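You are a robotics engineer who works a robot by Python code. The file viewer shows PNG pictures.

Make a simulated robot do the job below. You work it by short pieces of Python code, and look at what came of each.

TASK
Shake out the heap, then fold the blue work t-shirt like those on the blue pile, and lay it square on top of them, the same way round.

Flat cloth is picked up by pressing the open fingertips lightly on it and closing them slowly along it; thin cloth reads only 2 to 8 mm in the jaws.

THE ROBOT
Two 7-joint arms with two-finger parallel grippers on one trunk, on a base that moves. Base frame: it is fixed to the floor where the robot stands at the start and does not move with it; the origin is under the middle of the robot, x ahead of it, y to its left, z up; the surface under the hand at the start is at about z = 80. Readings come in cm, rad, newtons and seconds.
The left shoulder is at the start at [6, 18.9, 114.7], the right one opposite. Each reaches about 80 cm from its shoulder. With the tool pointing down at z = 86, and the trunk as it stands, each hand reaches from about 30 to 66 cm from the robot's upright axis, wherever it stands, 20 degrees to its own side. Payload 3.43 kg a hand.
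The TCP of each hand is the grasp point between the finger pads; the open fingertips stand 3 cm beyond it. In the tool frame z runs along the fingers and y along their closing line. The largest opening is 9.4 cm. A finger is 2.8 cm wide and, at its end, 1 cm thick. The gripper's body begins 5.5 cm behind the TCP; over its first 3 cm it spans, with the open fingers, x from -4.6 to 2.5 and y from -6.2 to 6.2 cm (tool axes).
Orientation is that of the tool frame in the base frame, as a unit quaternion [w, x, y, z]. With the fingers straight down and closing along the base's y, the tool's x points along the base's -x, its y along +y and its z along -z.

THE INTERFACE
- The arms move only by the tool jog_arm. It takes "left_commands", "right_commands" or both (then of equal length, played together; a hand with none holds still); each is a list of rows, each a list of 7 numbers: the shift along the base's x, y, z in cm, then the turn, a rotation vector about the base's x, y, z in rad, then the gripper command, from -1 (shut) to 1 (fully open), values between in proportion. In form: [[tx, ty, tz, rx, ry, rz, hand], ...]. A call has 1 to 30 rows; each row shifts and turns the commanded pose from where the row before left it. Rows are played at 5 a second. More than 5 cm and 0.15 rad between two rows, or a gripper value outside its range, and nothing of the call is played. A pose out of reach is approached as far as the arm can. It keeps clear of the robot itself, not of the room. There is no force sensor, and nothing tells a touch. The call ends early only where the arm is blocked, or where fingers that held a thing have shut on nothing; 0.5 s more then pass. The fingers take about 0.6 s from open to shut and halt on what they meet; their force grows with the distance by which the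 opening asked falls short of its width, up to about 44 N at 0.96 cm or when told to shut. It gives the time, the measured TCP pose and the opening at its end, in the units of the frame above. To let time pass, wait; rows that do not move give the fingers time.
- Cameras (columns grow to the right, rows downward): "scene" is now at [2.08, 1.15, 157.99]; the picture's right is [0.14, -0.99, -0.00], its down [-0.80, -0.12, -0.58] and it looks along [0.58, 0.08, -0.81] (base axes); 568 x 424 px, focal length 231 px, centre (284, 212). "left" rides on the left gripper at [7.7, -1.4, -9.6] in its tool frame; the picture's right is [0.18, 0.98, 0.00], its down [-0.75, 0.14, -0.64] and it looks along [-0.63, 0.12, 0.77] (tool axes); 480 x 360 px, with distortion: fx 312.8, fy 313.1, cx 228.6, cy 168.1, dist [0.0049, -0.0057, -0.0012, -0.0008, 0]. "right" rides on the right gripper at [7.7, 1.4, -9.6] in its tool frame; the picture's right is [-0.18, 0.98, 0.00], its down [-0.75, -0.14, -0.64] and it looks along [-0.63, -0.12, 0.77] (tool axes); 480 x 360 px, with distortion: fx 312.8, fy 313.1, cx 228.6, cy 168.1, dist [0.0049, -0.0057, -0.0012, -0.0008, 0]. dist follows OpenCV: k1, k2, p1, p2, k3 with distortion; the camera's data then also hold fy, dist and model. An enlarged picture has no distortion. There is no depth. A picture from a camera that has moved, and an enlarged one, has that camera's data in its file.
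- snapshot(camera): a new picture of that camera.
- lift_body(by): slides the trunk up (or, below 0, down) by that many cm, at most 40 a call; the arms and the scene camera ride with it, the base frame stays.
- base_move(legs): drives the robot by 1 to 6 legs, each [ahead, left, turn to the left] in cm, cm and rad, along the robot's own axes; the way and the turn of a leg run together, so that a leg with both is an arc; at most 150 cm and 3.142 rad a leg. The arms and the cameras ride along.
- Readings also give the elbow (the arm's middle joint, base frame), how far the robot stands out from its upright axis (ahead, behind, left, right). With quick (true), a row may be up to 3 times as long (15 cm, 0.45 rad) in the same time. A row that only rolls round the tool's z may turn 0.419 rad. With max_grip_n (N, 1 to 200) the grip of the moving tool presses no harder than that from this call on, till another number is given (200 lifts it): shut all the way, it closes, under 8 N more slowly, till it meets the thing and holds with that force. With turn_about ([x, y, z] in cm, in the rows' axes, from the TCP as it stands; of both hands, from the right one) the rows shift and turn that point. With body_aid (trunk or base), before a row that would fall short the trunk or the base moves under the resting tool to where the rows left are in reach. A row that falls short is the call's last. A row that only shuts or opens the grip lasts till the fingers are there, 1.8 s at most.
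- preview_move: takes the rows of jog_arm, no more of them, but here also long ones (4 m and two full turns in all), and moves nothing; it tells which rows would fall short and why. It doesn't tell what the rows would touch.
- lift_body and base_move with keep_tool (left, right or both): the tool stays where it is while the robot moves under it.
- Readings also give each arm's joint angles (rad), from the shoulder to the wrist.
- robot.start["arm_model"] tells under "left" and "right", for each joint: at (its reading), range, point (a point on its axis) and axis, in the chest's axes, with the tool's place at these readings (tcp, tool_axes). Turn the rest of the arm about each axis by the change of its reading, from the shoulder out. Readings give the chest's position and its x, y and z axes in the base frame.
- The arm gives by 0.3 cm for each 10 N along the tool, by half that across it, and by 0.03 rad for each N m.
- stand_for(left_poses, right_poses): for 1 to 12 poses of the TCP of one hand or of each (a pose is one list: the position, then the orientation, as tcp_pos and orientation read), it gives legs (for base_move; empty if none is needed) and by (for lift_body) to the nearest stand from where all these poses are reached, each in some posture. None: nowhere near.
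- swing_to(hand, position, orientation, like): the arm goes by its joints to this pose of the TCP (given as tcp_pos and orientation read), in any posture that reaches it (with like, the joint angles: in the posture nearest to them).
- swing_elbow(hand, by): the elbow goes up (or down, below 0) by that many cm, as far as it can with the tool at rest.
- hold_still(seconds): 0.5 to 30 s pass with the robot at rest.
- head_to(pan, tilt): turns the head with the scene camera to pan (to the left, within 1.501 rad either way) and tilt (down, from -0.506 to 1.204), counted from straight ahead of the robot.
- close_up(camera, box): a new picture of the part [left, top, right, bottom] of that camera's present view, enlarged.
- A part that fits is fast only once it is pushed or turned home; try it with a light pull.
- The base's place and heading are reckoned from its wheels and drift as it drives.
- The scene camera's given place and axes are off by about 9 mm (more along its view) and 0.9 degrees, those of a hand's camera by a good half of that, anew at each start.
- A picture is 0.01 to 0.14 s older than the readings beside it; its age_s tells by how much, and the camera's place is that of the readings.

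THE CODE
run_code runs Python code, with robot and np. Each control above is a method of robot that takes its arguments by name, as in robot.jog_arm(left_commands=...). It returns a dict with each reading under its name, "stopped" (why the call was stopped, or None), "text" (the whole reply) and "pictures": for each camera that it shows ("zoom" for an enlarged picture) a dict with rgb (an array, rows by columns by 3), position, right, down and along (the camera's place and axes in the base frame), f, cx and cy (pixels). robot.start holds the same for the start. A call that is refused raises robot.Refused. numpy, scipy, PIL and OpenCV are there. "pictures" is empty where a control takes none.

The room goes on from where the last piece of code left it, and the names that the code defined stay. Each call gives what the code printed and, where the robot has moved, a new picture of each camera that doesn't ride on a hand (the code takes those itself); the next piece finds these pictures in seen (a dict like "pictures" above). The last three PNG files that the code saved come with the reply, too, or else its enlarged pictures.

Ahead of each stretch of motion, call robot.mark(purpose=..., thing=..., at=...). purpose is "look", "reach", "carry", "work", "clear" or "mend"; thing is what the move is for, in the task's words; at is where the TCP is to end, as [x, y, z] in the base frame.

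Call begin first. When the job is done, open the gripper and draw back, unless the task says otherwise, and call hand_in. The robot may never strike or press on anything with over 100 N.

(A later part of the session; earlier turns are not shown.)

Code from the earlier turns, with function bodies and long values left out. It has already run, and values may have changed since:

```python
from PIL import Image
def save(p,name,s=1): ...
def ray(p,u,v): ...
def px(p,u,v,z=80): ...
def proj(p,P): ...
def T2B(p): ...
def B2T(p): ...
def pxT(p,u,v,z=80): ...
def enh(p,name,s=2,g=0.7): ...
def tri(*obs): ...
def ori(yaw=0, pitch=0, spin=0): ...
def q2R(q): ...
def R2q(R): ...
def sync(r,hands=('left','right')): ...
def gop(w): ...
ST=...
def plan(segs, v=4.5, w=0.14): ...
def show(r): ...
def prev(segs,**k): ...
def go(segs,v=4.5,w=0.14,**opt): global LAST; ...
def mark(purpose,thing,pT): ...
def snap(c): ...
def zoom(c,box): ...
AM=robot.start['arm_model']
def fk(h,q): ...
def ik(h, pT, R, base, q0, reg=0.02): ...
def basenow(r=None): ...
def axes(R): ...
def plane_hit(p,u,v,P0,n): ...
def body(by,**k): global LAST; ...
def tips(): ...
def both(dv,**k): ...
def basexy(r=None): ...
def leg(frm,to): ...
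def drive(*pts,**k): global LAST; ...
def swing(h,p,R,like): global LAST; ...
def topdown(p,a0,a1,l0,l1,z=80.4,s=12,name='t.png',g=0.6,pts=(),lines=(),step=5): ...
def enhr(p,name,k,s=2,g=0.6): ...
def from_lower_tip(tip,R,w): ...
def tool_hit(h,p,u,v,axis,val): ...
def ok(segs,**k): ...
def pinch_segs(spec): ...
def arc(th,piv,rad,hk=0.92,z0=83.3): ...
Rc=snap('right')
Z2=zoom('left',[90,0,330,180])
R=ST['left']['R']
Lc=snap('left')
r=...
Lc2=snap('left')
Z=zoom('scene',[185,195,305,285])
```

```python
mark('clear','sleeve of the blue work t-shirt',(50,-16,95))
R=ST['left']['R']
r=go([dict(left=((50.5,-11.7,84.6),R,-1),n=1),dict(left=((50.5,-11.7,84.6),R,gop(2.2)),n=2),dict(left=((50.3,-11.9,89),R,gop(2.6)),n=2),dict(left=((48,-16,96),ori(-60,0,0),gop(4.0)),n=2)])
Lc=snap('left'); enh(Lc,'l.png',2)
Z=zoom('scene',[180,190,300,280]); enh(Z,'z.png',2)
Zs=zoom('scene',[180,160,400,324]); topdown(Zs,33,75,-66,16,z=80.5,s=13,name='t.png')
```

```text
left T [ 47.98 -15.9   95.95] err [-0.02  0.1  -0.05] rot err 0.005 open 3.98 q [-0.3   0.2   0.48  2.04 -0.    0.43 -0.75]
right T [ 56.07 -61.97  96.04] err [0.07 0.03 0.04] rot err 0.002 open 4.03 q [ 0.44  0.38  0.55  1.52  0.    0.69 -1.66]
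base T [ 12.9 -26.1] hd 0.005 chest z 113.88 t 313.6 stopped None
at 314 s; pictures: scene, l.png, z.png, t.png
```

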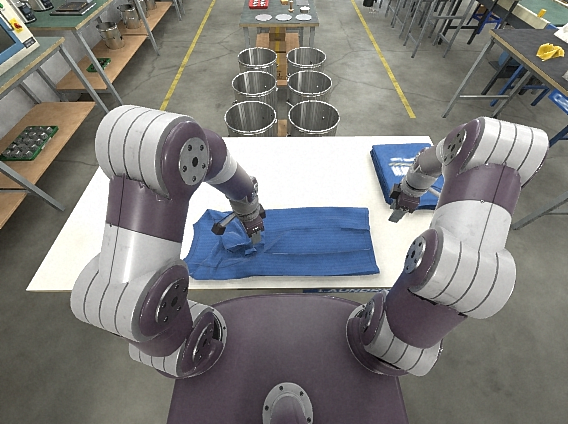

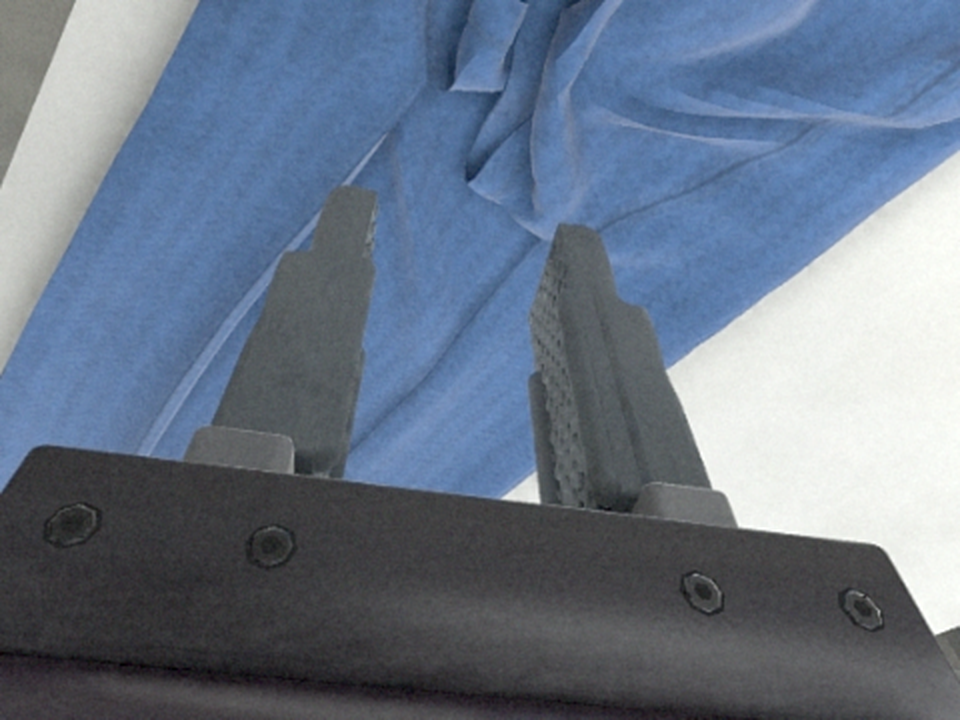

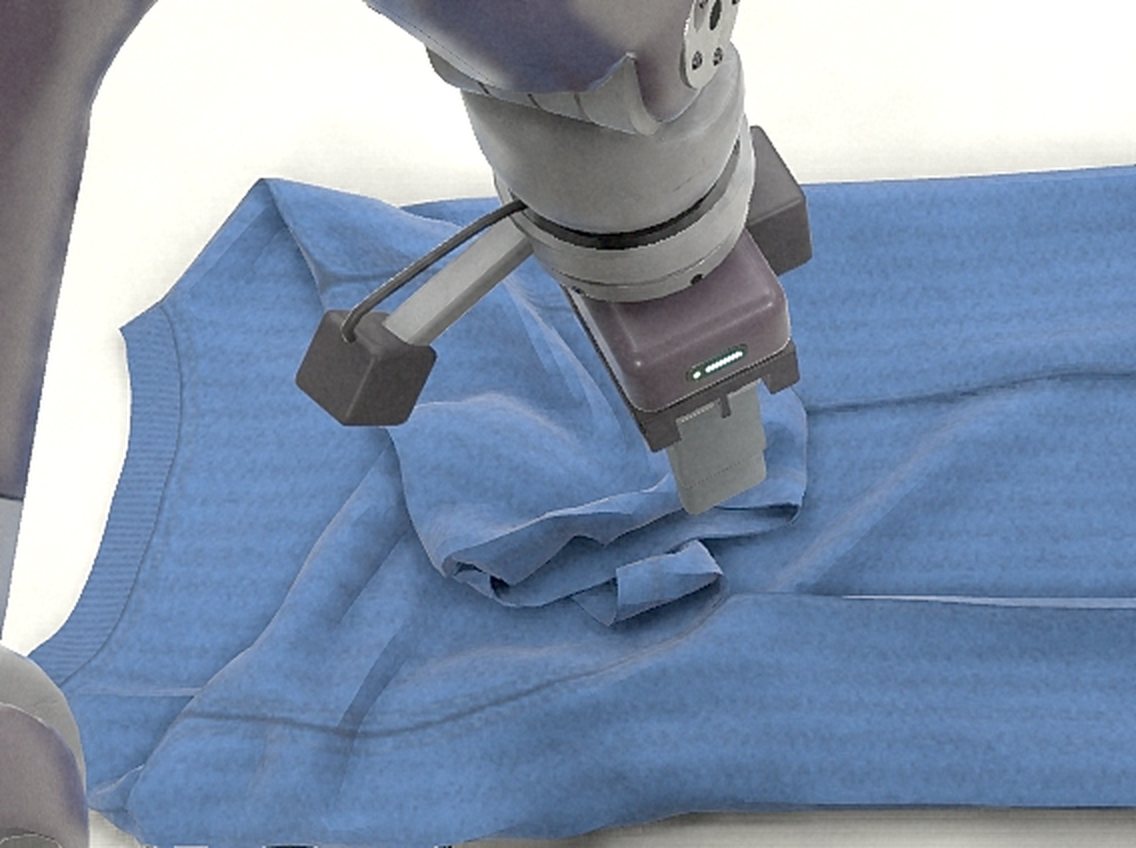

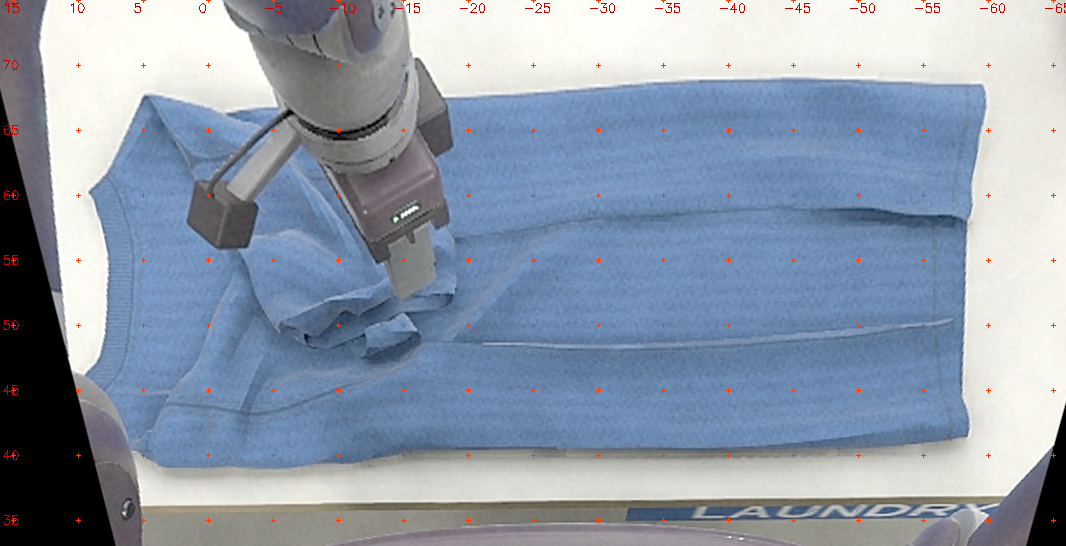

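```python
qL0=np.array(LAST['left_joint angles']); qR0=np.array(LAST['right_joint angles'])
def segd(p0,p1,q0,q1):
    s=np.linspace(0,1,12)[:,None]; A=p0+(p1-p0)*s; B=q0+(q1-q0)*s
    return np.min(np.linalg.norm(A[:,None]-B[None],axis=2))
def armpts(h,q):
    p,R,pts=fk(h,q); return [pts[1],pts[3],pts[5],p]
def clear(qL,qR):
    A=armpts('left',qL);B=armpts('right',qR)
    return min(segd(A[i],A[i+1],B[j],B[j+1]) for i in range(3) for j in range(3))
for hd,ab in [(55,11),(55,15),(65,13),(65,17),(75,16),(45,13)]:
    print('hd',hd,'a',ab)
    for lr,z,pit in [(12,83.2,0),(18,83.2,0),(24,83.2,0),(30,98,0),(38,105,0),(42,105,0),(16,105,0),(20,84,-25),(26,84,-25),(32,84,-20),(38,84,-10)]:
        R=ori(90,pit,-90)
        b=(ab,0,np.radians(hd),114)
        qL,eL=ik('left',(42.8,lr,z),R,b,qL0); qR,eR=ik('right',(65.5,lr,z),R,b,qR0)
        print('  ',lr,z,pit,'e %.1f %.1f'%(eL,eR),'clr %.0f'%clear(qL,qR),qL.round(2),qR.round(2))
```

```text
hd 55 a 11
   12 83.2 0 e 0.0 0.0 clr 15 [-1.04  0.88  0.36  1.42  0.    0.48  0.08] [ 0.49  0.89  0.21  1.72 -0.    0.32  0.47]
   18 83.2 0 e 0.0 0.0 clr 18 [-0.91  0.88  0.36  1.42  0.    0.48 -0.05] [ 0.37  0.76  0.57  1.32 -0.    0.49  0.59]
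   24 83.2 0 e 0.0 0.0 clr 20 [-0.77  0.9   0.35  1.39  0.    0.5  -0.19] [ 0.26  0.88  0.49  1.18 -0.    0.6   0.7 ]
   30 98 0 e 0.0 0.0 clr 18 [-0.64  0.64  0.24  1.44  0.    0.83 -0.32] [ 0.17  0.91 -0.06  1.35 -0.    0.94  0.79]
   38 105 0 e 1.4 3.9 clr 19 [-0.49  0.79 -0.21  1.56  0.    0.94 -0.47] [ 0.07  0.94 -0.21  1.3  -0.    0.94  0.89]
   42 105 0 e 2.0 5.0 clr 19 [-0.42  0.83 -0.21  1.5   0.    0.94 -0.54] [ 0.03  1.   -0.21  1.19 -0.    0.94  0.93]
   16 105 0 e 0.0 0.0 clr 15 [-0.95  0.52  0.11  1.58  0.    0.94 -0.01] [ 0.41  0.31  0.43  1.47 -0.    0.94  0.55]
   20 84 -25 e 0.0 0.4 clr 20 [-0.67  0.95  0.34  1.32  0.63  0.76 -0.8 ] [ 0.19  1.29 -0.21  1.46 -0.38  0.94  1.05]
   26 84 -25 e 0.0 2.4 clr 19 [-0.55  1.03  0.28  1.24  0.54  0.85 -0.82] [ 0.11  1.33 -0.21  1.34 -0.34  0.94  1.07]
   32 84 -20 e 0.0 3.2 clr 19 [-0.47  1.08  0.22  1.17  0.4   0.88 -0.78] [ 0.06  1.38 -0.21  1.19 -0.26  0.94  1.05]
   38 84 -10 e 0.0 2.8 clr 19 [-0.43  1.11  0.18  1.12  0.21  0.82 -0.68] [ 0.03  1.45 -0.21  0.98 -0.12  0.94  0.99]
hd 55 a 15
   12 83.2 0 e 0.0 0.0 clr 16 [-1.05  0.77  0.45  1.56  0.    0.37  0.09] [ 0.44  0.56  0.74  1.52 -0.    0.32  0.52]
   18 83.2 0 e 0.0 0.0 clr 18 [-0.9   0.77  0.45  1.56  0.    0.36 -0.06] [ 0.31  0.66  0.66  1.42 -0.    0.4   0.65]
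   24 83.2 0 e 0.0 0.0 clr 20 [-0.75  0.79  0.43  1.54  0.    0.39 -0.21] [ 0.2   0.77  0.58  1.28 -0.    0.51  0.76]
   30 98 0 e 0.0 0.0 clr 19 [-0.61  0.51  0.3   1.59  0.    0.73 -0.35] [ 0.11  0.67  0.28  1.31 -0.    0.89  0.85]
   38 105 0 e 0.3 3.0 clr 19 [-0.45  0.72 -0.21  1.68  0.    0.94 -0.51] [ 0.01  0.89 -0.21  1.39 -0.    0.94  0.95]
   42 105 0 e 1.0 4.2 clr 19 [-0.38  0.76 -0.21  1.61  0.    0.94 -0.58] [-0.03  0.96 -0.21  1.27 -0.    0.94  0.99]
   16 105 0 e 0.0 0.0 clr 16 [-0.95  0.33  0.26  1.68  0.    0.87 -0.01] [ 0.35  0.19  0.47  1.6  -0.    0.88  0.61]
   20 84 -25 e 0.0 0.0 clr 20 [-0.64  0.83  0.46  1.44  0.69  0.68 -0.92] [ 0.13  0.98  0.34  1.25 -0.36  0.93  1.1 ]
   26 84 -25 e 0.0 1.4 clr 20 [-0.52  0.9   0.38  1.38  0.58  0.76 -0.93] [ 0.05  1.3  -0.21  1.43 -0.32  0.94  1.13]
   32 84 -20 e 0.0 2.2 clr 20 [-0.43  0.96  0.32  1.32  0.43  0.78 -0.88] [ 0.01  1.35 -0.21  1.27 -0.24  0.94  1.11]
   38 84 -10 e 0.0 1.8 clr 20 [-0.38  0.98  0.27  1.28  0.23  0.71 -0.75] [-0.02  1.42 -0.21  1.07 -0.12  0.94  1.05]
hd 65 a 13
   12 83.2 0 e 0.0 0.0 clr 13 [-1.16  0.89  0.35  1.4   0.    0.5   0.03] [ 0.72  0.55  0.75  1.53 -0.    0.31  0.42]
   18 83.2 0 e 0.0 0.0 clr 16 [-1.03  0.9   0.35  1.39  0.    0.5  -0.11] [ 0.57  0.64  0.67  1.46 -0.    0.37  0.56]
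   24 83.2 0 e 0.0 0.0 clr 19 [-0.9   0.93  0.32  1.35  0.    0.54 -0.24] [ 0.45  0.74  0.6   1.34 -0.    0.47  0.68]
   30 98 0 e 0.0 0.0 clr 18 [-0.78  0.69  0.21  1.38  0.    0.86 -0.36] [ 0.35  0.56  0.43  1.3  -0.    0.86  0.78]
   38 105 0 e 1.9 2.4 clr 19 [-0.63  0.82 -0.21  1.51  0.    0.94 -0.51] [ 0.24  0.85 -0.21  1.46 -0.    0.94  0.89]
   42 105 0 e 2.6 3.4 clr 20 [-0.56  0.86 -0.21  1.44  0.    0.94 -0.57] [ 0.2   0.91 -0.21  1.35 -0.    0.94  0.94]
   16 105 0 e 0.0 0.0 clr 14 [-1.07  0.66 -0.14  1.68  0.    0.94 -0.06] [ 0.62  0.19  0.43  1.66 -0.    0.86  0.52]
   20 84 -25 e 0.0 0.0 clr 20 [-0.8   1.    0.3   1.27  0.59  0.81 -0.79] [ 0.37  0.9   0.45  1.27 -0.41  0.89  1.08]
   26 84 -25 e 0.0 0.6 clr 20 [-0.69  1.08  0.23  1.18  0.5   0.91 -0.81] [ 0.29  1.29 -0.21  1.47 -0.35  0.94  1.1 ]
   32 84 -20 e 0.0 1.3 clr 20 [-0.61  1.16  0.14  1.11  0.38  0.94 -0.78] [ 0.23  1.33 -0.21  1.32 -0.26  0.94  1.07]
   38 84 -10 e 0.0 0.8 clr 20 [-0.57  1.18  0.13  1.03  0.19  0.9  -0.69] [ 0.2   1.39 -0.21  1.13 -0.13  0.94  1.01]
hd 65 a 17
   12 83.2 0 e 0.0 0.0 clr 14 [-1.17  0.78  0.44  1.55  0.    0.38  0.03] [ 0.67  0.46  0.83  1.64 -0.    0.21  0.47]
   18 83.2 0 e 0.0 0.0 clr 17 [-1.02  0.79  0.43  1.54  0.    0.38 -0.12] [ 0.51  0.54  0.76  1.55 -0.    0.29  0.62]
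   24 83.2 0 e 0.0 0.0 clr 20 [-0.88  0.82  0.41  1.5   0.    0.42 -0.26] [ 0.39  0.67  0.62  1.48 -0.    0.38  0.75]
   30 98 0 e 0.0 0.0 clr 19 [-0.74  0.58  0.24  1.57  0.    0.76 -0.39] [ 0.29  0.46  0.48  1.41 -0.    0.8   0.85]
   38 105 0 e 0.8 1.6 clr 20 [-0.59  0.75 -0.21  1.63  0.    0.94 -0.55] [ 0.18  0.8  -0.21  1.54 -0.    0.94  0.95]
   42 105 0 e 1.5 2.7 clr 20 [-0.52  0.8  -0.21  1.55  0.    0.94 -0.62] [ 0.14  0.87 -0.21  1.43 -0.    0.94  1.  ]
   16 105 0 e 0.0 0.0 clr 15 [-1.07  0.35  0.25  1.65  0.    0.88 -0.07] [ 0.56  0.06  0.51  1.76 -0.    0.82  0.57]
   20 84 -25 e 0.0 0.0 clr 21 [-0.77  0.87  0.41  1.41  0.64  0.72 -0.91] [ 0.31  0.79  0.55  1.34 -0.4   0.83  1.15]
   26 84 -25 e 0.0 0.0 clr 21 [-0.65  0.96  0.33  1.33  0.54  0.81 -0.92] [ 0.22  1.04  0.23  1.32 -0.33  0.94  1.16]
   32 84 -20 e 0.0 0.4 clr 21 [-0.57  1.02  0.27  1.25  0.4   0.84 -0.87] [ 0.17  1.3  -0.21  1.4  -0.24  0.94  1.13]
   38 84 -10 e 0.0 0.0 clr 20 [-0.52  1.04  0.23  1.2   0.21  0.77 -0.76] [ 0.14  1.22  0.05  1.08 -0.12  0.94  1.07]
hd 75 a 16
   12 83.2 0 e 0.0 0.0 clr 11 [-1.28  0.87  0.37  1.44  0.    0.47 -0.03] [ 0.95  0.44  0.84  1.66 -0.    0.2   0.36]
   18 83.2 0 e 0.0 0.0 clr 15 [-1.14  0.88  0.36  1.41  0.    0.49 -0.17] [ 0.79  0.51  0.79  1.58 -0.    0.26  0.53]
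   24 83.2 0 e 0.0 0.0 clr 18 [-1.01  0.93  0.33  1.36  0.    0.53 -0.3 ] [ 0.65  0.6   0.72  1.48 -0.    0.35  0.66]
   30 98 0 e 0.0 0.0 clr 19 [-0.89  0.71  0.18  1.39  0.    0.86 -0.42] [ 0.53  0.39  0.51  1.49 -0.    0.75  0.78]
   38 105 0 e 2.1 0.9 clr 20 [-0.75  0.83 -0.21  1.49  0.    0.94 -0.56] [ 0.41  0.76 -0.21  1.62 -0.    0.94  0.9 ]
   42 105 0 e 2.8 1.9 clr 20 [-0.68  0.88 -0.21  1.41  0.    0.94 -0.63] [ 0.36  0.82 -0.21  1.51 -0.    0.94  0.95]
   16 105 0 e 0.0 0.0 clr 12 [-1.18  0.51  0.12  1.57  0.    0.94 -0.12] [ 0.84  0.03  0.51  1.8  -0.    0.8   0.47]
   20 84 -25 e 0.0 0.0 clr 20 [-0.92  1.    0.3   1.27  0.56  0.83 -0.83] [ 0.56  0.64  0.82  1.23 -0.44  0.82  1.11]
   26 84 -25 e 0.0 0.0 clr 21 [-0.8   1.1   0.22  1.16  0.48  0.94 -0.84] [ 0.46  0.84  0.55  1.2  -0.36  0.91  1.13]
   32 84 -20 e 0.2 0.0 clr 21 [-0.73  1.34 -0.21  1.29  0.36  0.94 -0.82] [ 0.4   0.98  0.38  1.14 -0.26  0.94  1.1 ]
   38 84 -10 e 0.0 0.0 clr 20 [-0.69  1.22  0.11  0.98  0.18  0.94 -0.73] [ 0.37  1.1   0.17  1.17 -0.14  0.85  1.04]
hd 45 a 13
   12 83.2 0 e 0.0 0.0 clr 17 [-0.93  0.75  0.46  1.58  0.    0.35  0.14] [ 0.24  0.69  0.64  1.38 -0.    0.44  0.54]
   18 83.2 0 e 0.0 0.0 clr 19 [-0.77  0.74  0.47  1.6   0.    0.34 -0.01] [ 0.12  0.79  0.56  1.26 -0.    0.53  0.66]
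   24 83.2 0 e 0.0 0.0 clr 20 [-0.62  0.76  0.46  1.58  0.    0.35 -0.17] [ 0.03  0.93  0.45  1.1  -0.    0.65  0.76]
   30 98 0 e 0.0 0.6 clr 18 [-0.48  0.47  0.32  1.65  0.    0.7  -0.31] [-0.06  1.02 -0.21  1.37  0.    0.94  0.84]
   38 105 0 e 0.0 4.6 clr 18 [-0.3   0.54  0.07  1.59  0.    0.94 -0.48] [-0.15  0.98 -0.21  1.23  0.    0.94  0.93]
   42 105 0 e 0.4 5.9 clr 19 [-0.22  0.73 -0.21  1.67  0.    0.94 -0.56] [-0.19  1.05 -0.21  1.1   0.    0.94  0.97]
   16 105 0 e 0.0 0.0 clr 16 [-0.82  0.31  0.27  1.71  0.    0.86  0.04] [ 0.16  0.42  0.26  1.52 -0.    0.94  0.62]
   20 84 -25 e 0.0 1.3 clr 20 [-0.51  0.78  0.51  1.47  0.74  0.64 -0.94] [-0.04  1.31 -0.21  1.41 -0.36  0.94  1.07]
   26 84 -25 e 0.0 3.3 clr 19 [-0.37  0.85  0.43  1.43  0.63  0.72 -0.95] [-0.11  1.35 -0.21  1.29 -0.32  0.94  1.09]
   32 84 -20 e 0.0 4.2 clr 19 [-0.28  0.9   0.36  1.38  0.47  0.73 -0.89] [-0.15  1.4  -0.21  1.12 -0.24  0.94  1.07]
   38 84 -10 e 0.0 3.9 clr 19 [-0.23  0.92  0.32  1.36  0.25  0.65 -0.76] [-0.18  1.48 -0.21  0.91 -0.12  0.94  1.02]
at 314 s; pictures: none, as the robot has not moved
```

```python
for hd,ab,cz in [(60,14,114),(60,14,122),(60,14,130),(60,12,126),(60,14,136)]:
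    print('hd',hd,'a',ab,'cz',cz)
    for lr,z,pit in [(12,83.2,6),(18,100,0),(30,110,0),(38,105,0),(28,84,-30),(32,84,-25),(36,84,-20),(40,84,-10)]:
        R=ori(90,pit,-90)
        b=(ab,0,np.radians(hd),cz)
        qL,eL=ik('left',(42.8,lr,z),R,b,qL0); qR,eR=ik('right',(65.5,lr,z),R,b,qR0)
        print('  ',lr,z,pit,'e %.1f %.1f'%(eL,eR),'clr %.0f'%clear(qL,qR),qL.round(2),qR.round(2))
pics={k:v for k,v in globals().items() if isinstance(v,dict) and 'rgb' in v}
print({k:(B2T(v['position']).round(0).tolist(),B2T(v['along']).round(2).tolist()) for k,v in pics.items() if B2T(v['along'])[0]<-0.1})
```

```text
hd 60 a 14 cz 114
   12 83.2 6 e 0.0 0.0 clr 13 [-1.16  0.81  0.46  1.43 -0.23  0.47  0.32] [ 0.63  0.71  0.44  1.78  0.53  0.19 -0.11]
   18 100 0 e 0.0 0.0 clr 17 [-0.97  0.48  0.28  1.6   0.    0.78 -0.08] [ 0.44  0.28  0.53  1.59 -0.    0.75  0.61]
   30 110 0 e 1.9 2.4 clr 18 [-0.7   0.59 -0.21  1.74  0.    0.94 -0.35] [ 0.23  0.63 -0.21  1.67 -0.    0.94  0.82]
   38 105 0 e 1.1 2.7 clr 19 [-0.54  0.77 -0.21  1.59  0.    0.94 -0.51] [ 0.13  0.87 -0.21  1.43 -0.    0.94  0.92]
   28 84 -30 e 0.0 3.0 clr 20 [-0.54  1.16  0.06  1.34  0.57  0.94 -0.94] [ 0.13  1.31 -0.21  1.43 -0.37  0.94  1.17]
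   32 84 -25 e 0.0 3.1 clr 20 [-0.49  1.14  0.14  1.22  0.46  0.94 -0.88] [ 0.1   1.33 -0.21  1.32 -0.3   0.94  1.13]
   36 84 -20 e 0.0 3.2 clr 20 [-0.45  1.15  0.15  1.14  0.36  0.94 -0.84] [ 0.08  1.37 -0.21  1.2  -0.23  0.94  1.11]
   40 84 -10 e 0.0 2.1 clr 20 [-0.44  1.12  0.18  1.11  0.19  0.84 -0.74] [ 0.07  1.42 -0.21  1.05 -0.12  0.94  1.04]
hd 60 a 14 cz 122
   12 83.2 6 e 0.0 0.0 clr 14 [-1.16  1.06  0.41  1.32 -0.29  0.37  0.38] [ 0.63  0.91  0.56  1.56  0.92  0.12 -0.5 ]
   18 100 0 e 0.0 0.0 clr 17 [-0.97  0.62  0.35  1.57  0.    0.59 -0.08] [ 0.44  0.42  0.62  1.55 -0.    0.56  0.61]
   30 110 0 e 0.0 0.0 clr 18 [-0.7   0.54  0.22  1.48  0.    0.9  -0.35] [ 0.23  0.65  0.12  1.43 -0.    0.94  0.82]
   38 105 0 e 0.0 0.7 clr 19 [-0.54  0.73  0.21  1.34  0.    0.86 -0.51] [ 0.13  1.06 -0.21  1.33 -0.    0.94  0.92]
   28 84 -30 e 0.0 2.5 clr 20 [-0.54  1.32  0.22  1.05  0.58  0.91 -0.96] [ 0.13  1.54 -0.21  1.22 -0.37  0.94  1.18]
   32 84 -25 e 0.0 2.7 clr 20 [-0.49  1.34  0.19  1.01  0.48  0.9  -0.91] [ 0.1   1.57 -0.21  1.11 -0.3   0.94  1.14]
   36 84 -20 e 0.0 2.9 clr 20 [-0.45  1.37  0.15  0.96  0.37  0.89 -0.86] [ 0.08  1.6  -0.21  0.99 -0.23  0.94  1.11]
   40 84 -10 e 0.0 2.0 clr 20 [-0.44  1.36  0.14  0.97  0.2   0.79 -0.75] [ 0.07  1.66 -0.21  0.82 -0.12  0.94  1.05]
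hd 60 a 14 cz 130
   12 83.2 6 e 0.0 0.0 clr 15 [-1.16  1.31  0.43  1.07 -0.3   0.36  0.39] [ 0.63  1.12  0.67  1.25  1.03  0.11 -0.61]
   18 100 0 e 0.0 0.0 clr 17 [-0.97  0.81  0.4   1.49  0.    0.45 -0.08] [ 0.44  0.63  0.64  1.47 -0.    0.39  0.61]
   30 110 0 e 0.0 0.0 clr 19 [-0.7   0.67  0.29  1.48  0.    0.71 -0.35] [ 0.23  0.65  0.44  1.26 -0.    0.8   0.82]
   38 105 0 e 0.0 0.0 clr 19 [-0.54  0.88  0.25  1.31  0.    0.71 -0.51] [ 0.13  1.05  0.19  1.01 -0.    0.89  0.92]
   28 84 -30 e 0.0 2.8 clr 20 [-0.54  1.65  0.11  0.82  0.57  0.93 -0.94] [ 0.13  1.78 -0.21  0.97 -0.37  0.94  1.17]
   32 84 -25 e 0.0 3.1 clr 20 [-0.49  1.67  0.07  0.77  0.47  0.93 -0.89] [ 0.1   1.81 -0.21  0.85 -0.3   0.94  1.14]
   36 84 -20 e 0.0 3.5 clr 20 [-0.45  1.72  0.02  0.7   0.36  0.94 -0.84] [ 0.08  1.85 -0.21  0.72 -0.23  0.94  1.11]
   40 84 -10 e 0.0 3.0 clr 20 [-0.45  1.69  0.02  0.72  0.2   0.82 -0.75] [ 0.07  1.92 -0.21  0.53 -0.12  0.94  1.04]
hd 60 a 12 cz 126
   12 83.2 6 e 0.0 0.0 clr 15 [-1.15  1.24  0.38  1.13 -0.25  0.42  0.34] [ 0.65  1.1   0.46  1.45  0.82  0.13 -0.42]
   18 100 0 e 0.0 0.0 clr 17 [-0.97  0.77  0.34  1.46  0.    0.57 -0.08] [ 0.47  0.56  0.62  1.44 -0.    0.52  0.58]
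   30 110 0 e 0.0 0.0 clr 18 [-0.71  0.66  0.23  1.41  0.    0.85 -0.34] [ 0.26  0.68  0.29  1.27 -0.    0.9   0.79]
   38 105 0 e 0.0 0.4 clr 19 [-0.56  0.87  0.19  1.25  0.    0.84 -0.49] [ 0.16  1.18 -0.21  1.21 -0.    0.94  0.89]
   28 84 -30 e 0.2 3.1 clr 20 [-0.56  1.69 -0.21  1.07  0.58  0.94 -0.92] [ 0.16  1.67 -0.21  1.06 -0.38  0.94  1.15]
   32 84 -25 e 0.1 3.3 clr 20 [-0.51  1.7  -0.21  1.    0.47  0.94 -0.86] [ 0.13  1.7  -0.21  0.95 -0.31  0.94  1.11]
   36 84 -20 e 0.2 3.6 clr 20 [-0.48  1.72 -0.21  0.91  0.36  0.94 -0.82] [ 0.11  1.74 -0.21  0.82 -0.24  0.94  1.08]
   40 84 -10 e 0.0 2.9 clr 19 [-0.47  1.61  0.02  0.74  0.19  0.88 -0.71] [ 0.1   1.81 -0.21  0.64 -0.12  0.94  1.02]
hd 60 a 14 cz 136
   12 83.2 6 e 0.0 0.0 clr 17 [-1.16  1.58  0.31  0.91 -0.28  0.38  0.38] [ 0.63  1.37  0.59  1.09  1.02  0.11 -0.6 ]
   18 100 0 e 0.0 0.0 clr 18 [-0.97  0.98  0.4   1.4   0.    0.37 -0.08] [ 0.44  0.79  0.69  1.34 -0.    0.32  0.61]
   30 110 0 e 0.0 0.0 clr 20 [-0.7   0.79  0.33  1.44  0.    0.59 -0.35] [ 0.23  0.77  0.48  1.21 -0.    0.69  0.82]
   38 105 0 e 0.0 0.0 clr 20 [-0.54  1.02  0.26  1.24  0.    0.62 -0.51] [ 0.13  1.22  0.13  0.98 -0.    0.81  0.92]
   28 84 -30 e 0.7 2.8 clr 20 [-0.54  2.02 -0.21  0.72  0.56  0.94 -0.91] [ 0.13  2.15 -0.21  0.34  2.82 -1.21 -2.07]
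   32 84 -25 e 0.8 3.8 clr 20 [-0.5   2.03 -0.21  0.64  0.45  0.94 -0.86] [ 0.09  2.12 -0.21  0.37  2.84 -1.12 -2.04]
   36 84 -20 e 1.1 4.8 clr 20 [-0.46  2.05 -0.21  0.55  0.35  0.94 -0.82] [ 0.08  2.05 -0.21  0.49 -0.23  0.94  1.1 ]
   40 84 -10 e 0.7 4.8 clr 20 [-0.45  2.11 -0.21  0.39  0.18  0.94 -0.71] [ 0.07  2.1  -0.21  0.34 -0.11  0.91  1.04]
{}
at 314 s; pictures: none, as the robot has not moved
```

```python
p_,R_,pts_=fk('left',qL0); print([round(np.linalg.norm(pts_[i]-pts_[j]),1) for i,j in [(0,1),(1,2),(1,3),(3,5),(5,6)]], np.linalg.norm(p_-pts_[5]).round(1))
def laypath(pend=50,p0=30):
    return [(99,120,p0),(92,108,p0+(pend-p0)*.3),(82,96,p0+(pend-p0)*.65),(70,86.5,pend)]
def follow(h,l,spin,b,seed,path):
    q=np.array(seed,float); out=[]; em=0
    for a,z,pit in path:
        q,e=ik(h,(a,l,z),ori(0,pit,spin),b,q); out.append(q); em=max(em,e)
    return np.array(out),em
for bs in [(50,-132,45,122),(40,-130,35,122),(45,-131,45,122),(55,-130,55,122),(35,-128,30,120)]:
    b=(bs[0],bs[1],np.radians(bs[2]),bs[3]); print(bs)
    for h,l,spin in [('left',-74.5,-90),('right',-94.5,-90),('right',-94.5,90)]:
        res=[]
        for s5,s6 in [(1.5,.6),(-1.5,.6),(1.5,-.6),(-1.5,-.6)]:
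            for s7 in (-1.5,1.5):
                Q,e=follow(h,l,spin,b,[0,.8,.4,1.2,s5,s6,s7],laypath())
                key=tuple(np.round(Q[0,4:],0))
                if e<0.5 and key not in [k for k,_,_ in res]: res.append((key,Q,e))
        for k,Q,e in res: print('  ',h,spin,'e %.1f'%e,Q[0].round(1),Q[-1].round(1))
        if not res: print('  ',h,spin,'none')
```

```text
[np.float64(10.0), np.float64(15.9), np.float64(30.2), np.float64(27.3), np.float64(7.0)] 20.5
(50, -132, 45, 122)
   left -90 none
   right -90 e 0.0 [-0.4  0.7  0.1  1.   2.6 -1.1 -0.2] [-1.1  1.3  0.4  0.8  2.2 -1.1  0.9]
   right 90 none
(40, -130, 35, 122)
   left -90 none
   right -90 e 0.4 [-0.4  1.3 -0.2  0.3  2.7 -1.4 -0.6] [-1.   1.2  0.5  0.8  2.  -1.   0.9]
   right 90 none
(45, -131, 45, 122)
   left -90 none
   right -90 e 0.0 [-0.3  0.8  0.1  1.   2.6 -1.1 -0.3] [-1.   1.2  0.5  0.9  2.1 -1.1  1. ]
   right 90 none
(55, -130, 55, 122)
   left -90 none
   right -90 e 0.0 [-0.3  0.4  0.2  1.4  2.5 -1.  -0. ] [-1.1  1.2  0.5  1.   2.3 -1.1  1.1]
   right 90 none
(35, -128, 30, 120)
   left -90 none
   right -90 none
   right 90 none
at 314 s; pictures: none, as the robot has not moved
```

```python
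import time
def best(h,l,spin,b,path):
    res=[]
    for s5,s6,s7 in [(2.5,-1,0),(-2.5,-1,0),(2.5,-1,2.5),(2.5,-1,-2.5),(-.6,.8,2.5),(-.6,.8,-2.5),(-.6,.8,0)]:
        Q,e=follow(h,l,spin,b,[-.3,.8,.2,1.1,s5,s6,s7],path); res.append((e,Q))
    res.sort(key=lambda x:x[0]); return res[0]
t0=time.time()
for bs,p0 in [((55,-124,45,122),30),((55,-124,45,122),55),((60,-124,50,124),35),((65,-124,60,124),30),((65,-124,45,124),30),((58,-122,35,124),40)]:
    b=(bs[0],bs[1],np.radians(bs[2]),bs[3]); print(bs,p0)
    for h,l,spin in [('left',-74.5,-90),('right',-94.5,-90),('right',-94.5,90)]:
        e,Q=best(h,l,spin,b,laypath(50,p0)); print('  ',h,spin,'e %.1f'%e,Q[0].round(1),Q[-1].round(1))
print(time.time()-t0, pts_.round(1), AM['left']['point'][0])
```

```text
(55, -124, 45, 122) 30
   left -90 e 0.0 [-0.1  0.8  0.   0.9 -2.8 -1.   0.8] [ 0.5  0.6  1.4  0.8 -1.6 -0.8 -1.2]
   right -90 e 0.0 [-0.4  0.3  0.2  1.5  2.5 -0.9 -0. ] [-1.2  1.1  0.6  1.1  2.2 -1.1  1.2]
   right 90 e 1.1 [-0.4  0.4  0.1  1.6 -0.6  0.9 -0. ] [-1.2  1.5 -0.2  1.7 -1.   0.9  1.3]
(55, -124, 45, 122) 55
   left -90 e 0.0 [-0.1  0.6  0.3  1.2 -1.9 -0.6 -0.1] [ 0.5  0.7  1.1  1.1 -1.5 -0.8 -1.3]
   right -90 e 0.0 [-0.5  0.3  0.4  1.6  1.9 -1.   0.5] [-1.2  1.1  0.6  1.1  2.2 -1.1  1.2]
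   right 90 e 0.0 [-0.5  0.3  0.4  1.6  1.9 -1.  -2.6] [-1.2  1.2  0.5  1.1  2.2 -1.1 -1.9]
(60, -124, 50, 124) 35
   left -90 e 0.0 [-0.2  0.7  0.2  1.2 -2.6 -0.8  0.5] [ 0.5  0.8  1.2  0.9 -1.6 -0.9 -1.3]
   right -90 e 0.0 [-0.5  0.2  0.3  1.7  2.4 -0.9  0.3] [-1.3  1.3  0.5  1.   2.4 -1.1  1.2]
   right 90 e 0.0 [-0.5  0.3  0.3  1.7  2.3 -0.9 -2.9] [-1.3  1.3  0.4  1.   2.3 -1.1 -1.9]
(65, -124, 60, 124) 30
   left -90 e 0.0 [-0.3  0.7  0.1  1.1 -2.7 -0.9  0.6] [ 0.4  0.8  1.2  0.9 -1.7 -0.9 -1.2]
   right -90 e 0.0 [-0.4  0.1  0.3  1.8  2.5 -0.9  0.3] [-1.2  1.3  0.4  1.   2.5 -1.2  1.2]
   right 90 e 0.0 [-0.4  0.1  0.3  1.9  2.5 -0.9 -2.8] [-1.2  1.3  0.4  1.   2.5 -1.2 -1.9]
(65, -124, 45, 124) 30
   left -90 e 0.0 [-0.   0.6  0.1  1.5 -2.6 -0.7  0.4] [ 0.8  0.8  1.1  1.1 -1.7 -0.9 -1.4]
   right -90 e 0.0 [-0.6  0.3  0.3  1.6  2.5 -1.   0.2] [-1.4  1.4  0.3  0.9  2.4 -1.3  1.1]
   right 90 e 0.0 [-0.6  0.3  0.3  1.7  2.5 -0.9 -2.9] [-1.4  1.4  0.3  0.9  2.4 -1.2 -2. ]
(58, -122, 35, 124) 40
   left -90 e 0.0 [ 0.1  0.4  0.3  1.4 -2.3 -0.6  0.2] [ 0.9  0.7  1.3  1.  -1.6 -0.9 -1.4]
   right -90 e 0.0 [-0.7  0.3  0.3  1.5  2.3 -0.9  0.3] [-1.4  1.2  0.5  1.   2.3 -1.1  1.2]
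   right 90 e 0.0 [-0.7  0.4  0.3  1.6  2.2 -0.9 -2.9] [-1.4  1.3  0.4  1.   2.3 -1.1 -2. ]
24.04476499557495 [[  5.9  18.9 -10. ]
 [  5.9  18.9   0.1]
 [  8.9  18.   15.6]
 [ 20.9  14.3  25.9]
 [ 27.4  12.3  19.4]
 [ 34.7  10.1   2.7]
 [ 34.7  10.1  -4.3]] [5.91, 18.88, -9.95]
at 314 s; pictures: none, as the robot has not moved
```

```python
def laypath(pend=15,p0=35):
    # fingertip path -> TCP
    out=[]
    for a,z,f in [(100.5,116,0),(93,104,.35),(83,93,.7),(73,85.5,1)]:
        p=p0+(pend-p0)*f; out.append((a-3*np.sin(np.radians(p)),z+3*np.cos(np.radians(p)),p))
    return out
t0=time.time()
for bs in [(55,-126,40,134),(52,-128,40,130),(58,-124,35,134),(60,-124,50,134),(56,-126,25,132)]:
  for p0,pe in [(35,10),(40,20)]:
    b=(bs[0],bs[1],np.radians(bs[2]),bs[3]); print(bs,p0,pe)
    for h,l,spin,sd in [('left',-74.5,-90,[-.1,.8,.2,1.1,.5,.7,-2.5]),('right',-94.5,90,[-.5,.8,.3,1.2,-.6,.8,0])]:
        Q,e=follow(h,l,spin,b,sd,laypath(pe,p0)); print('  ',h,spin,'e %.1f'%e,Q[0].round(2),Q[:,6].round(2),Q[-1].round(2))
print(time.time()-t0)
```

```text
(55, -126, 40, 134) 35 10
   left -90 e 0.0 [-0.    0.84  0.3   1.05  0.73  0.59 -2.81] [-2.81 -2.98 -2.98 -2.98] [ 0.3   1.    1.07  0.67  0.45  0.34 -2.98]
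   right 90 e 0.0 [-0.52  0.57  0.45  1.37 -0.92  0.75  0.34] [0.34 0.5  0.59 0.51] [-0.94  1.24  0.5   1.07 -0.48  0.39  0.51]
(55, -126, 40, 134) 40 20
   left -90 e 1.8 [ 0.02  0.72  0.57  0.92  0.91  0.57 -2.98] [-2.98 -2.98 -2.98 -2.98] [ 0.34  0.97  1.51  0.05  0.48  0.51 -2.98]
   right 90 e 0.0 [-0.56  0.56  0.51  1.36 -1.05  0.78  0.48] [0.48 0.7  0.83 0.81] [-1.03  1.27  0.54  0.97 -0.72  0.54  0.81]
(52, -128, 40, 130) 35 10
   left -90 e 0.0 [-0.01  1.    0.11  0.86  0.56  0.76 -2.6 ] [-2.6  -2.76 -2.92 -2.98] [ 0.26  1.1   0.56  1.1   0.48  0.32 -2.98]
   right 90 e 0.0 [-0.48  0.63  0.32  1.28 -0.8   0.83  0.14] [0.14 0.3  0.4  0.38] [-0.87  1.16  0.46  1.11 -0.42  0.44  0.38]
(52, -128, 40, 130) 40 20
   left -90 e 0.7 [ 0.01  0.92  0.2   0.92  0.74  0.67 -2.78] [-2.78 -2.98 -2.98 -2.98] [ 0.33  0.9   1.48  0.05  0.5   0.6  -2.98]
   right 90 e 0.0 [-0.51  0.62  0.37  1.28 -0.94  0.84  0.28] [0.28 0.51 0.67 0.7 ] [-0.96  1.18  0.5   1.03 -0.69  0.56  0.7 ]
(58, -124, 35, 134) 35 10
   left -90 e 0.0 [ 0.11  0.53  0.64  1.12  0.86  0.52 -2.98] [-2.98 -2.98 -2.98 -2.98] [ 0.46  0.8   1.6   0.26  0.38  0.42 -2.98]
   right 90 e 0.0 [-0.65  0.53  0.48  1.41 -0.93  0.75  0.4 ] [0.4  0.57 0.65 0.57] [-1.07  1.23  0.51  1.08 -0.48  0.38  0.57]
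(58, -124, 35, 134) 40 20
   left -90 e 3.1 [ 0.13  0.33  1.16  0.69  0.89  0.59 -2.98] [-2.98 -2.98 -2.98 -2.98] [ 0.48  0.87  1.64  0.09  0.42  0.5  -2.98]
   right 90 e 0.0 [-0.68  0.52  0.54  1.4  -1.05  0.79  0.54] [0.54 0.75 0.87 0.85] [-1.17  1.27  0.54  0.97 -0.7   0.54  0.85]
(60, -124, 50, 134) 35 10
   left -90 e 0.0 [-0.16  0.75  0.38  1.11  0.79  0.56 -2.9 ] [-2.9  -2.98 -2.98 -2.98] [ 0.16  0.92  1.27  0.51  0.41  0.38 -2.98]
   right 90 e 0.0 [-0.47  0.33  0.62  1.6  -1.01  0.72  0.59] [0.59 0.8  0.91 0.83] [-0.94  1.13  0.64  1.17 -0.6   0.3   0.83]
(60, -124, 50, 134) 40 20
   left -90 e 2.2 [-0.13  0.57  0.83  0.8   0.89  0.59 -2.98] [-2.98 -2.98 -2.98 -2.98] [ 0.19  0.92  1.58  0.05  0.45  0.5  -2.98]
   right 90 e 0.0 [-0.51  0.32  0.67  1.58 -1.11  0.78  0.72] [0.72 0.96 1.08 1.04] [-1.04  1.17  0.66  1.05 -0.74  0.5   1.04]
(56, -126, 25, 132) 35 10
   left -90 e 0.2 [ 0.32  0.51  0.59  1.17  0.83  0.56 -2.98] [-2.98 -2.98 -2.98 -2.98] [ 0.68  0.71  1.64  0.28  0.34  0.46 -2.98]
   right 90 e 0.0 [-0.77  0.72  0.31  1.2  -0.8   0.84  0.16] [0.16 0.3  0.37 0.33] [-1.14  1.29  0.39  0.98 -0.37  0.51  0.33]
(56, -126, 25, 132) 40 20
   left -90 e 3.4 [ 0.35  0.29  1.13  0.74  0.87  0.64 -2.98] [-2.98 -2.98 -2.98 -2.98] [ 0.69  0.76  1.64  0.19  0.39  0.51 -2.98]
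   right 90 e 0.0 [-0.8   0.71  0.36  1.2  -0.93  0.86  0.3 ] [0.3  0.49 0.62 0.63] [-1.23  1.33  0.41  0.91 -0.62  0.62  0.63]
2.8591790199279785
at 314 s; pictures: none, as the robot has not moved
```

```python
mark('reach','hem of the blue work t-shirt',(44,-57.6,83.3))
r=drive((14,-73.5,60))
RLh=ori(90,6,-90); RRh=ori(90,6,90)
segs=[dict(left=((44.0,-58.2,90),RLh,gop(4.4)),right=((64.3,-59.0,90),RRh,gop(4.4)))]
print(ok(segs)); 
if ok(segs)[0]:
    r=go(segs)
Lc=snap('left'); Rc=snap('right'); enh(Lc,'l.png',2); enh(Rc,'r.png',2)
```

```text
left T [ 22.09 -38.88  96.02] err [0. 0. 0.] rot err 0.000 open 3.98 q [-0.3   0.2   0.48  2.04 -0.    0.43 -0.75]
right T [ 66.08 -54.63  96.09] err [0. 0. 0.] rot err 0.000 open 4.03 q [ 0.44  0.38  0.55  1.52  0.    0.69 -1.66]
base T [ 13.3 -73.9] hd 1.054 chest z 113.92 t 317.1 stopped None
stands out [48.0, 25.0, 27.0, 46.0]
(True, 'every row is in reach')
left T [ 43.91 -58.12  89.98] err [-0.09  0.08 -0.02] rot err 0.007 open 4.27 q [-1.07  0.68  0.4   1.47 -0.18  0.61  0.17]
right T [ 64.27 -58.94  90.  ] err [-0.03  0.06  0.  ] rot err 0.003 open 4.32 q [ 0.55  0.34  0.74  1.62  0.24  0.4  -2.86]
base T [ 13.3 -73.9] hd 1.054 chest z 113.92 t 319.0 stopped None
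at 319 s; pictures: scene, l.png, r.png
```

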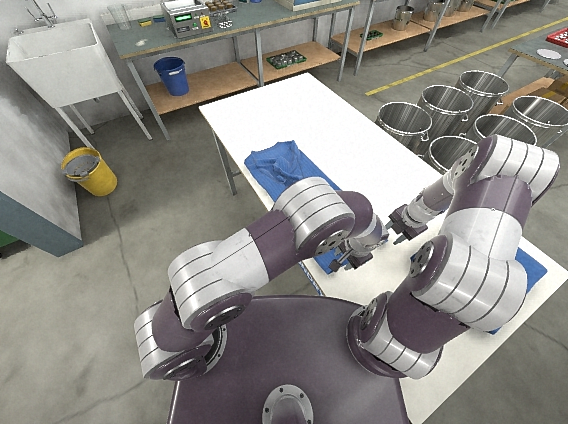

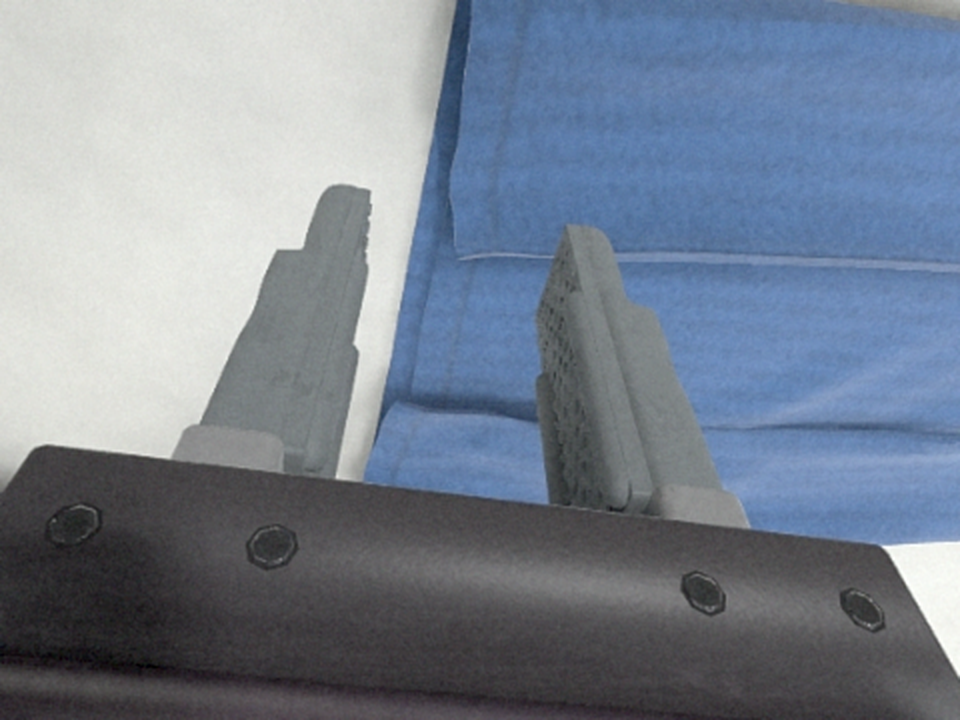

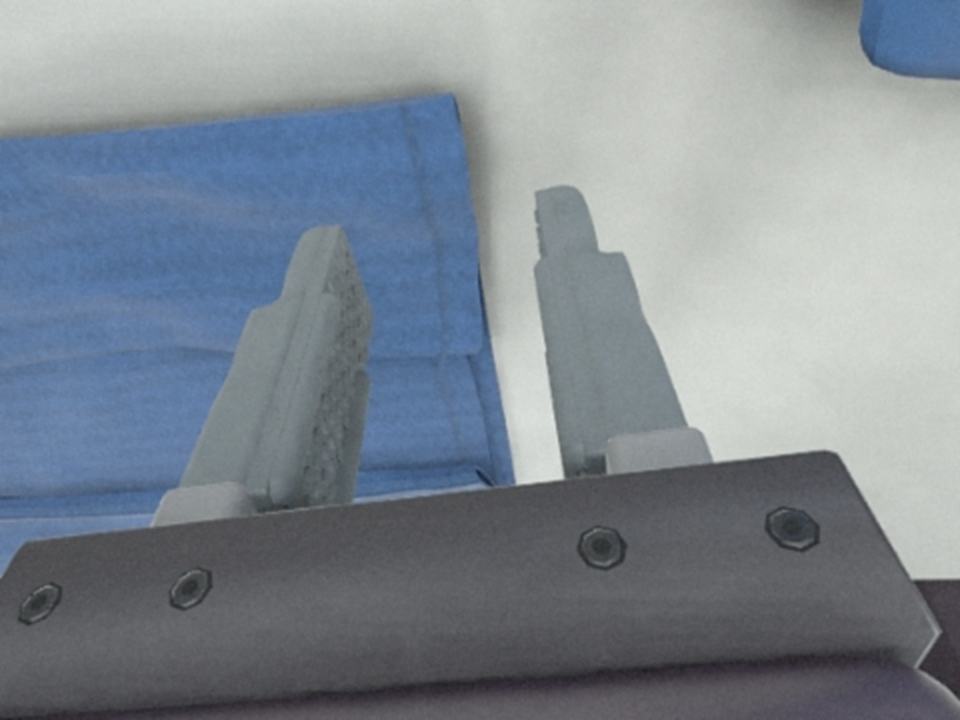

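```python
for nm,(u,v) in dict(edge0=(456,2),edge1=(430,150),edge2=(405,280),edge3=(366,480),flap0=(469,2),flapc=(460,259),farflapc=(395,403),side=(850,2),side2=(955,18),farside=(900,545)).items():
    print('L',nm,[pxT(Lc,u/2,v/2,z).round(1).tolist() for z in (80.2,81)])
for nm,(u,v) in dict(corner=(455,95),e1=(472,200),e2=(484,300),e3=(513,480),flapc=(478,353),side=(2,141),nearflapc=(497,487),pile=(875,65)).items():
    print('R',nm,[pxT(Rc,u/2,v/2,z).round(1).tolist() for z in (80.2,81)])
print(tri((Lc,395/2,403/2),(Rc,478/2,353/2)))
a=topdown(Lc,36,72,-66,-44,z=80.5,s=22,name='t1.png',step=2); b=topdown(Rc,36,72,-66,-44,z=80.5,s=22,name='t2.png',step=2)
Image.fromarray(np.hstack([a,b])).save('t.png')
```

```text
L edge0 [[40.3, -58.0, 80.2], [40.2, -58.1, 81.0]]
L edge1 [[44.8, -58.0, 80.2], [44.4, -58.1, 81.0]]
L edge2 [[50.0, -58.1, 80.2], [49.4, -58.2, 81.0]]
L edge3 [[62.4, -58.4, 80.2], [61.4, -58.5, 81.0]]
L flap0 [[40.3, -57.6, 80.2], [40.1, -57.7, 81.0]]
L flapc [[48.8, -56.2, 80.2], [48.3, -56.4, 81.0]]
L farflapc [[56.7, -57.6, 80.2], [55.9, -57.7, 81.0]]
L side [[38.4, -46.3, 80.2], [38.3, -46.9, 81.0]]
L side2 [[38.2, -42.7, 80.2], [38.1, -43.4, 81.0]]
L farside [[67.6, -22.5, 80.2], [66.3, -24.0, 81.0]]
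R corner [[65.5, -58.0, 80.2], [65.7, -58.1, 81.0]]
R e1 [[61.9, -57.9, 80.2], [62.3, -58.0, 81.0]]
R e2 [[57.6, -57.6, 80.2], [58.2, -57.8, 81.0]]
R e3 [[46.1, -57.3, 80.2], [47.2, -57.4, 81.0]]
R flapc [[54.8, -56.9, 80.2], [55.5, -57.1, 81.0]]
R side [[66.2, -41.8, 80.2], [66.5, -42.6, 81.0]]
R nearflapc [[45.6, -56.4, 80.2], [46.7, -56.6, 81.0]]
R pile [[64.6, -69.8, 80.2], [64.9, -69.4, 81.0]]
(array([ 55.8, -57.5,  81.2]), array([0.31, 0.31]))
at 319 s; pictures: t1.png, t2.png, t.png
```

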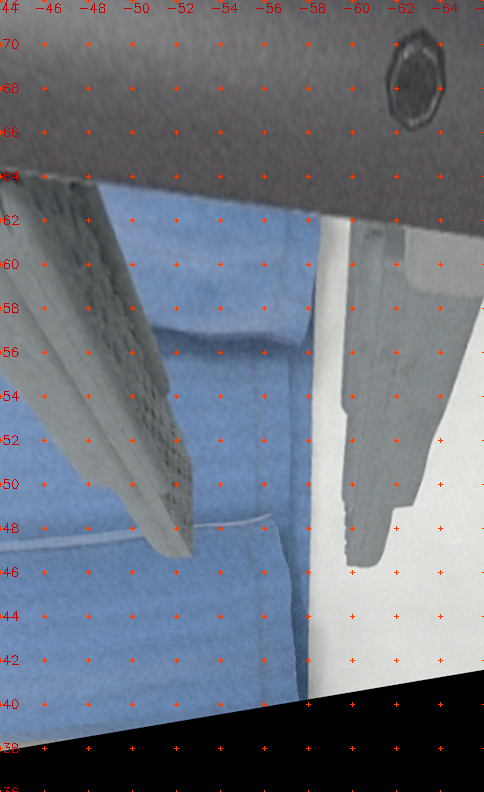

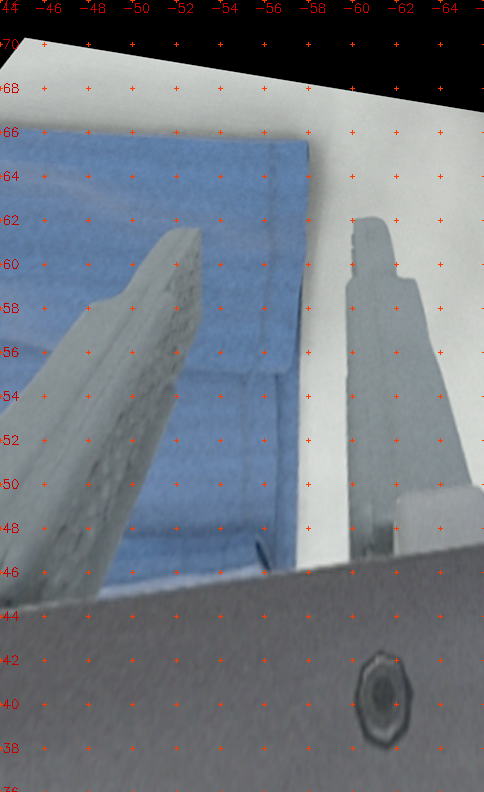

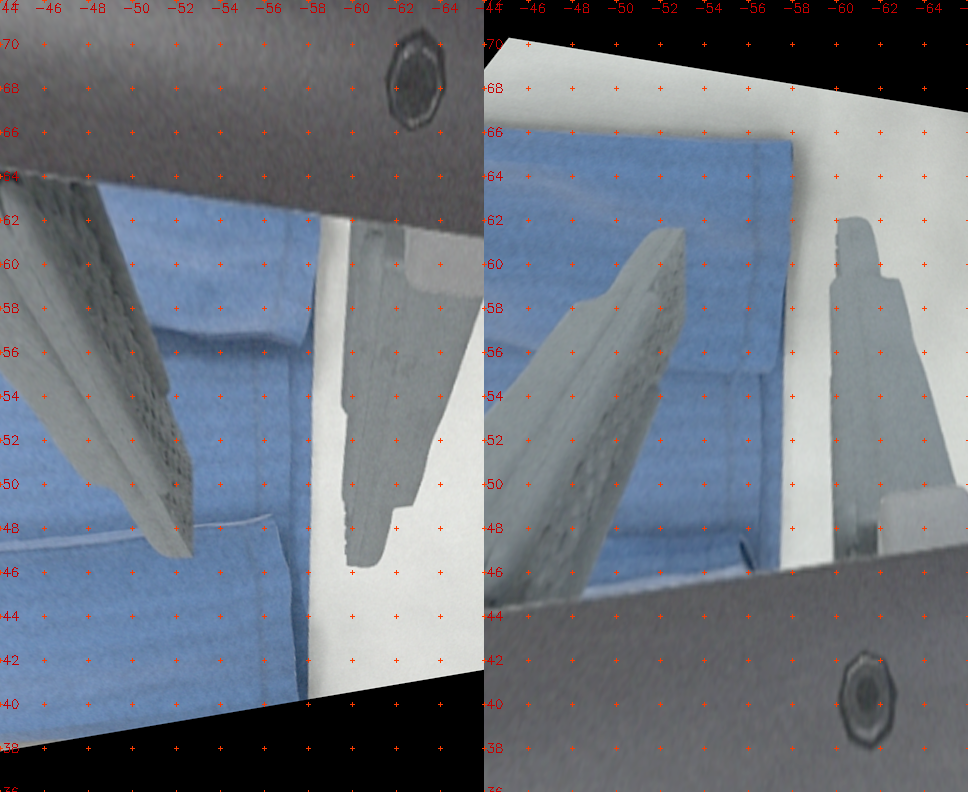

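```python
mark('reach','hem of the blue work t-shirt',(42.4,-57.5,83.15))
segs=[dict(left=((42.4,-57.5,84.6),RLh,gop(4.4)),right=((62.3,-57.5,84.6),RRh,gop(4.4)),v=3),
      dict(left=((42.4,-57.5,83.15),RLh,gop(4.4)),right=((62.3,-57.5,83.15),RRh,gop(4.4)),n=2)]
print(ok(segs)); r=go(segs)
Lc=snap('left'); Rc=snap('right'); enh(Lc,'l.png',2); enh(Rc,'r.png',2)
```

```text
(True, 'every row is in reach')
left T [ 42.31 -57.52  83.16] err [-0.09 -0.02  0.01] rot err 0.006 open 4.3 q [-1.06  0.79  0.47  1.44 -0.25  0.45  0.22]
right T [ 62.28 -57.52  83.32] err [-0.02 -0.02  0.17] rot err 0.005 open 4.32 q [ 0.49  0.47  0.85  1.53  0.37  0.25 -2.93]
base T [ 13.3 -73.9] hd 1.054 chest z 113.92 t 320.4 stopped None
at 320 s; pictures: scene, l.png, r.png
```

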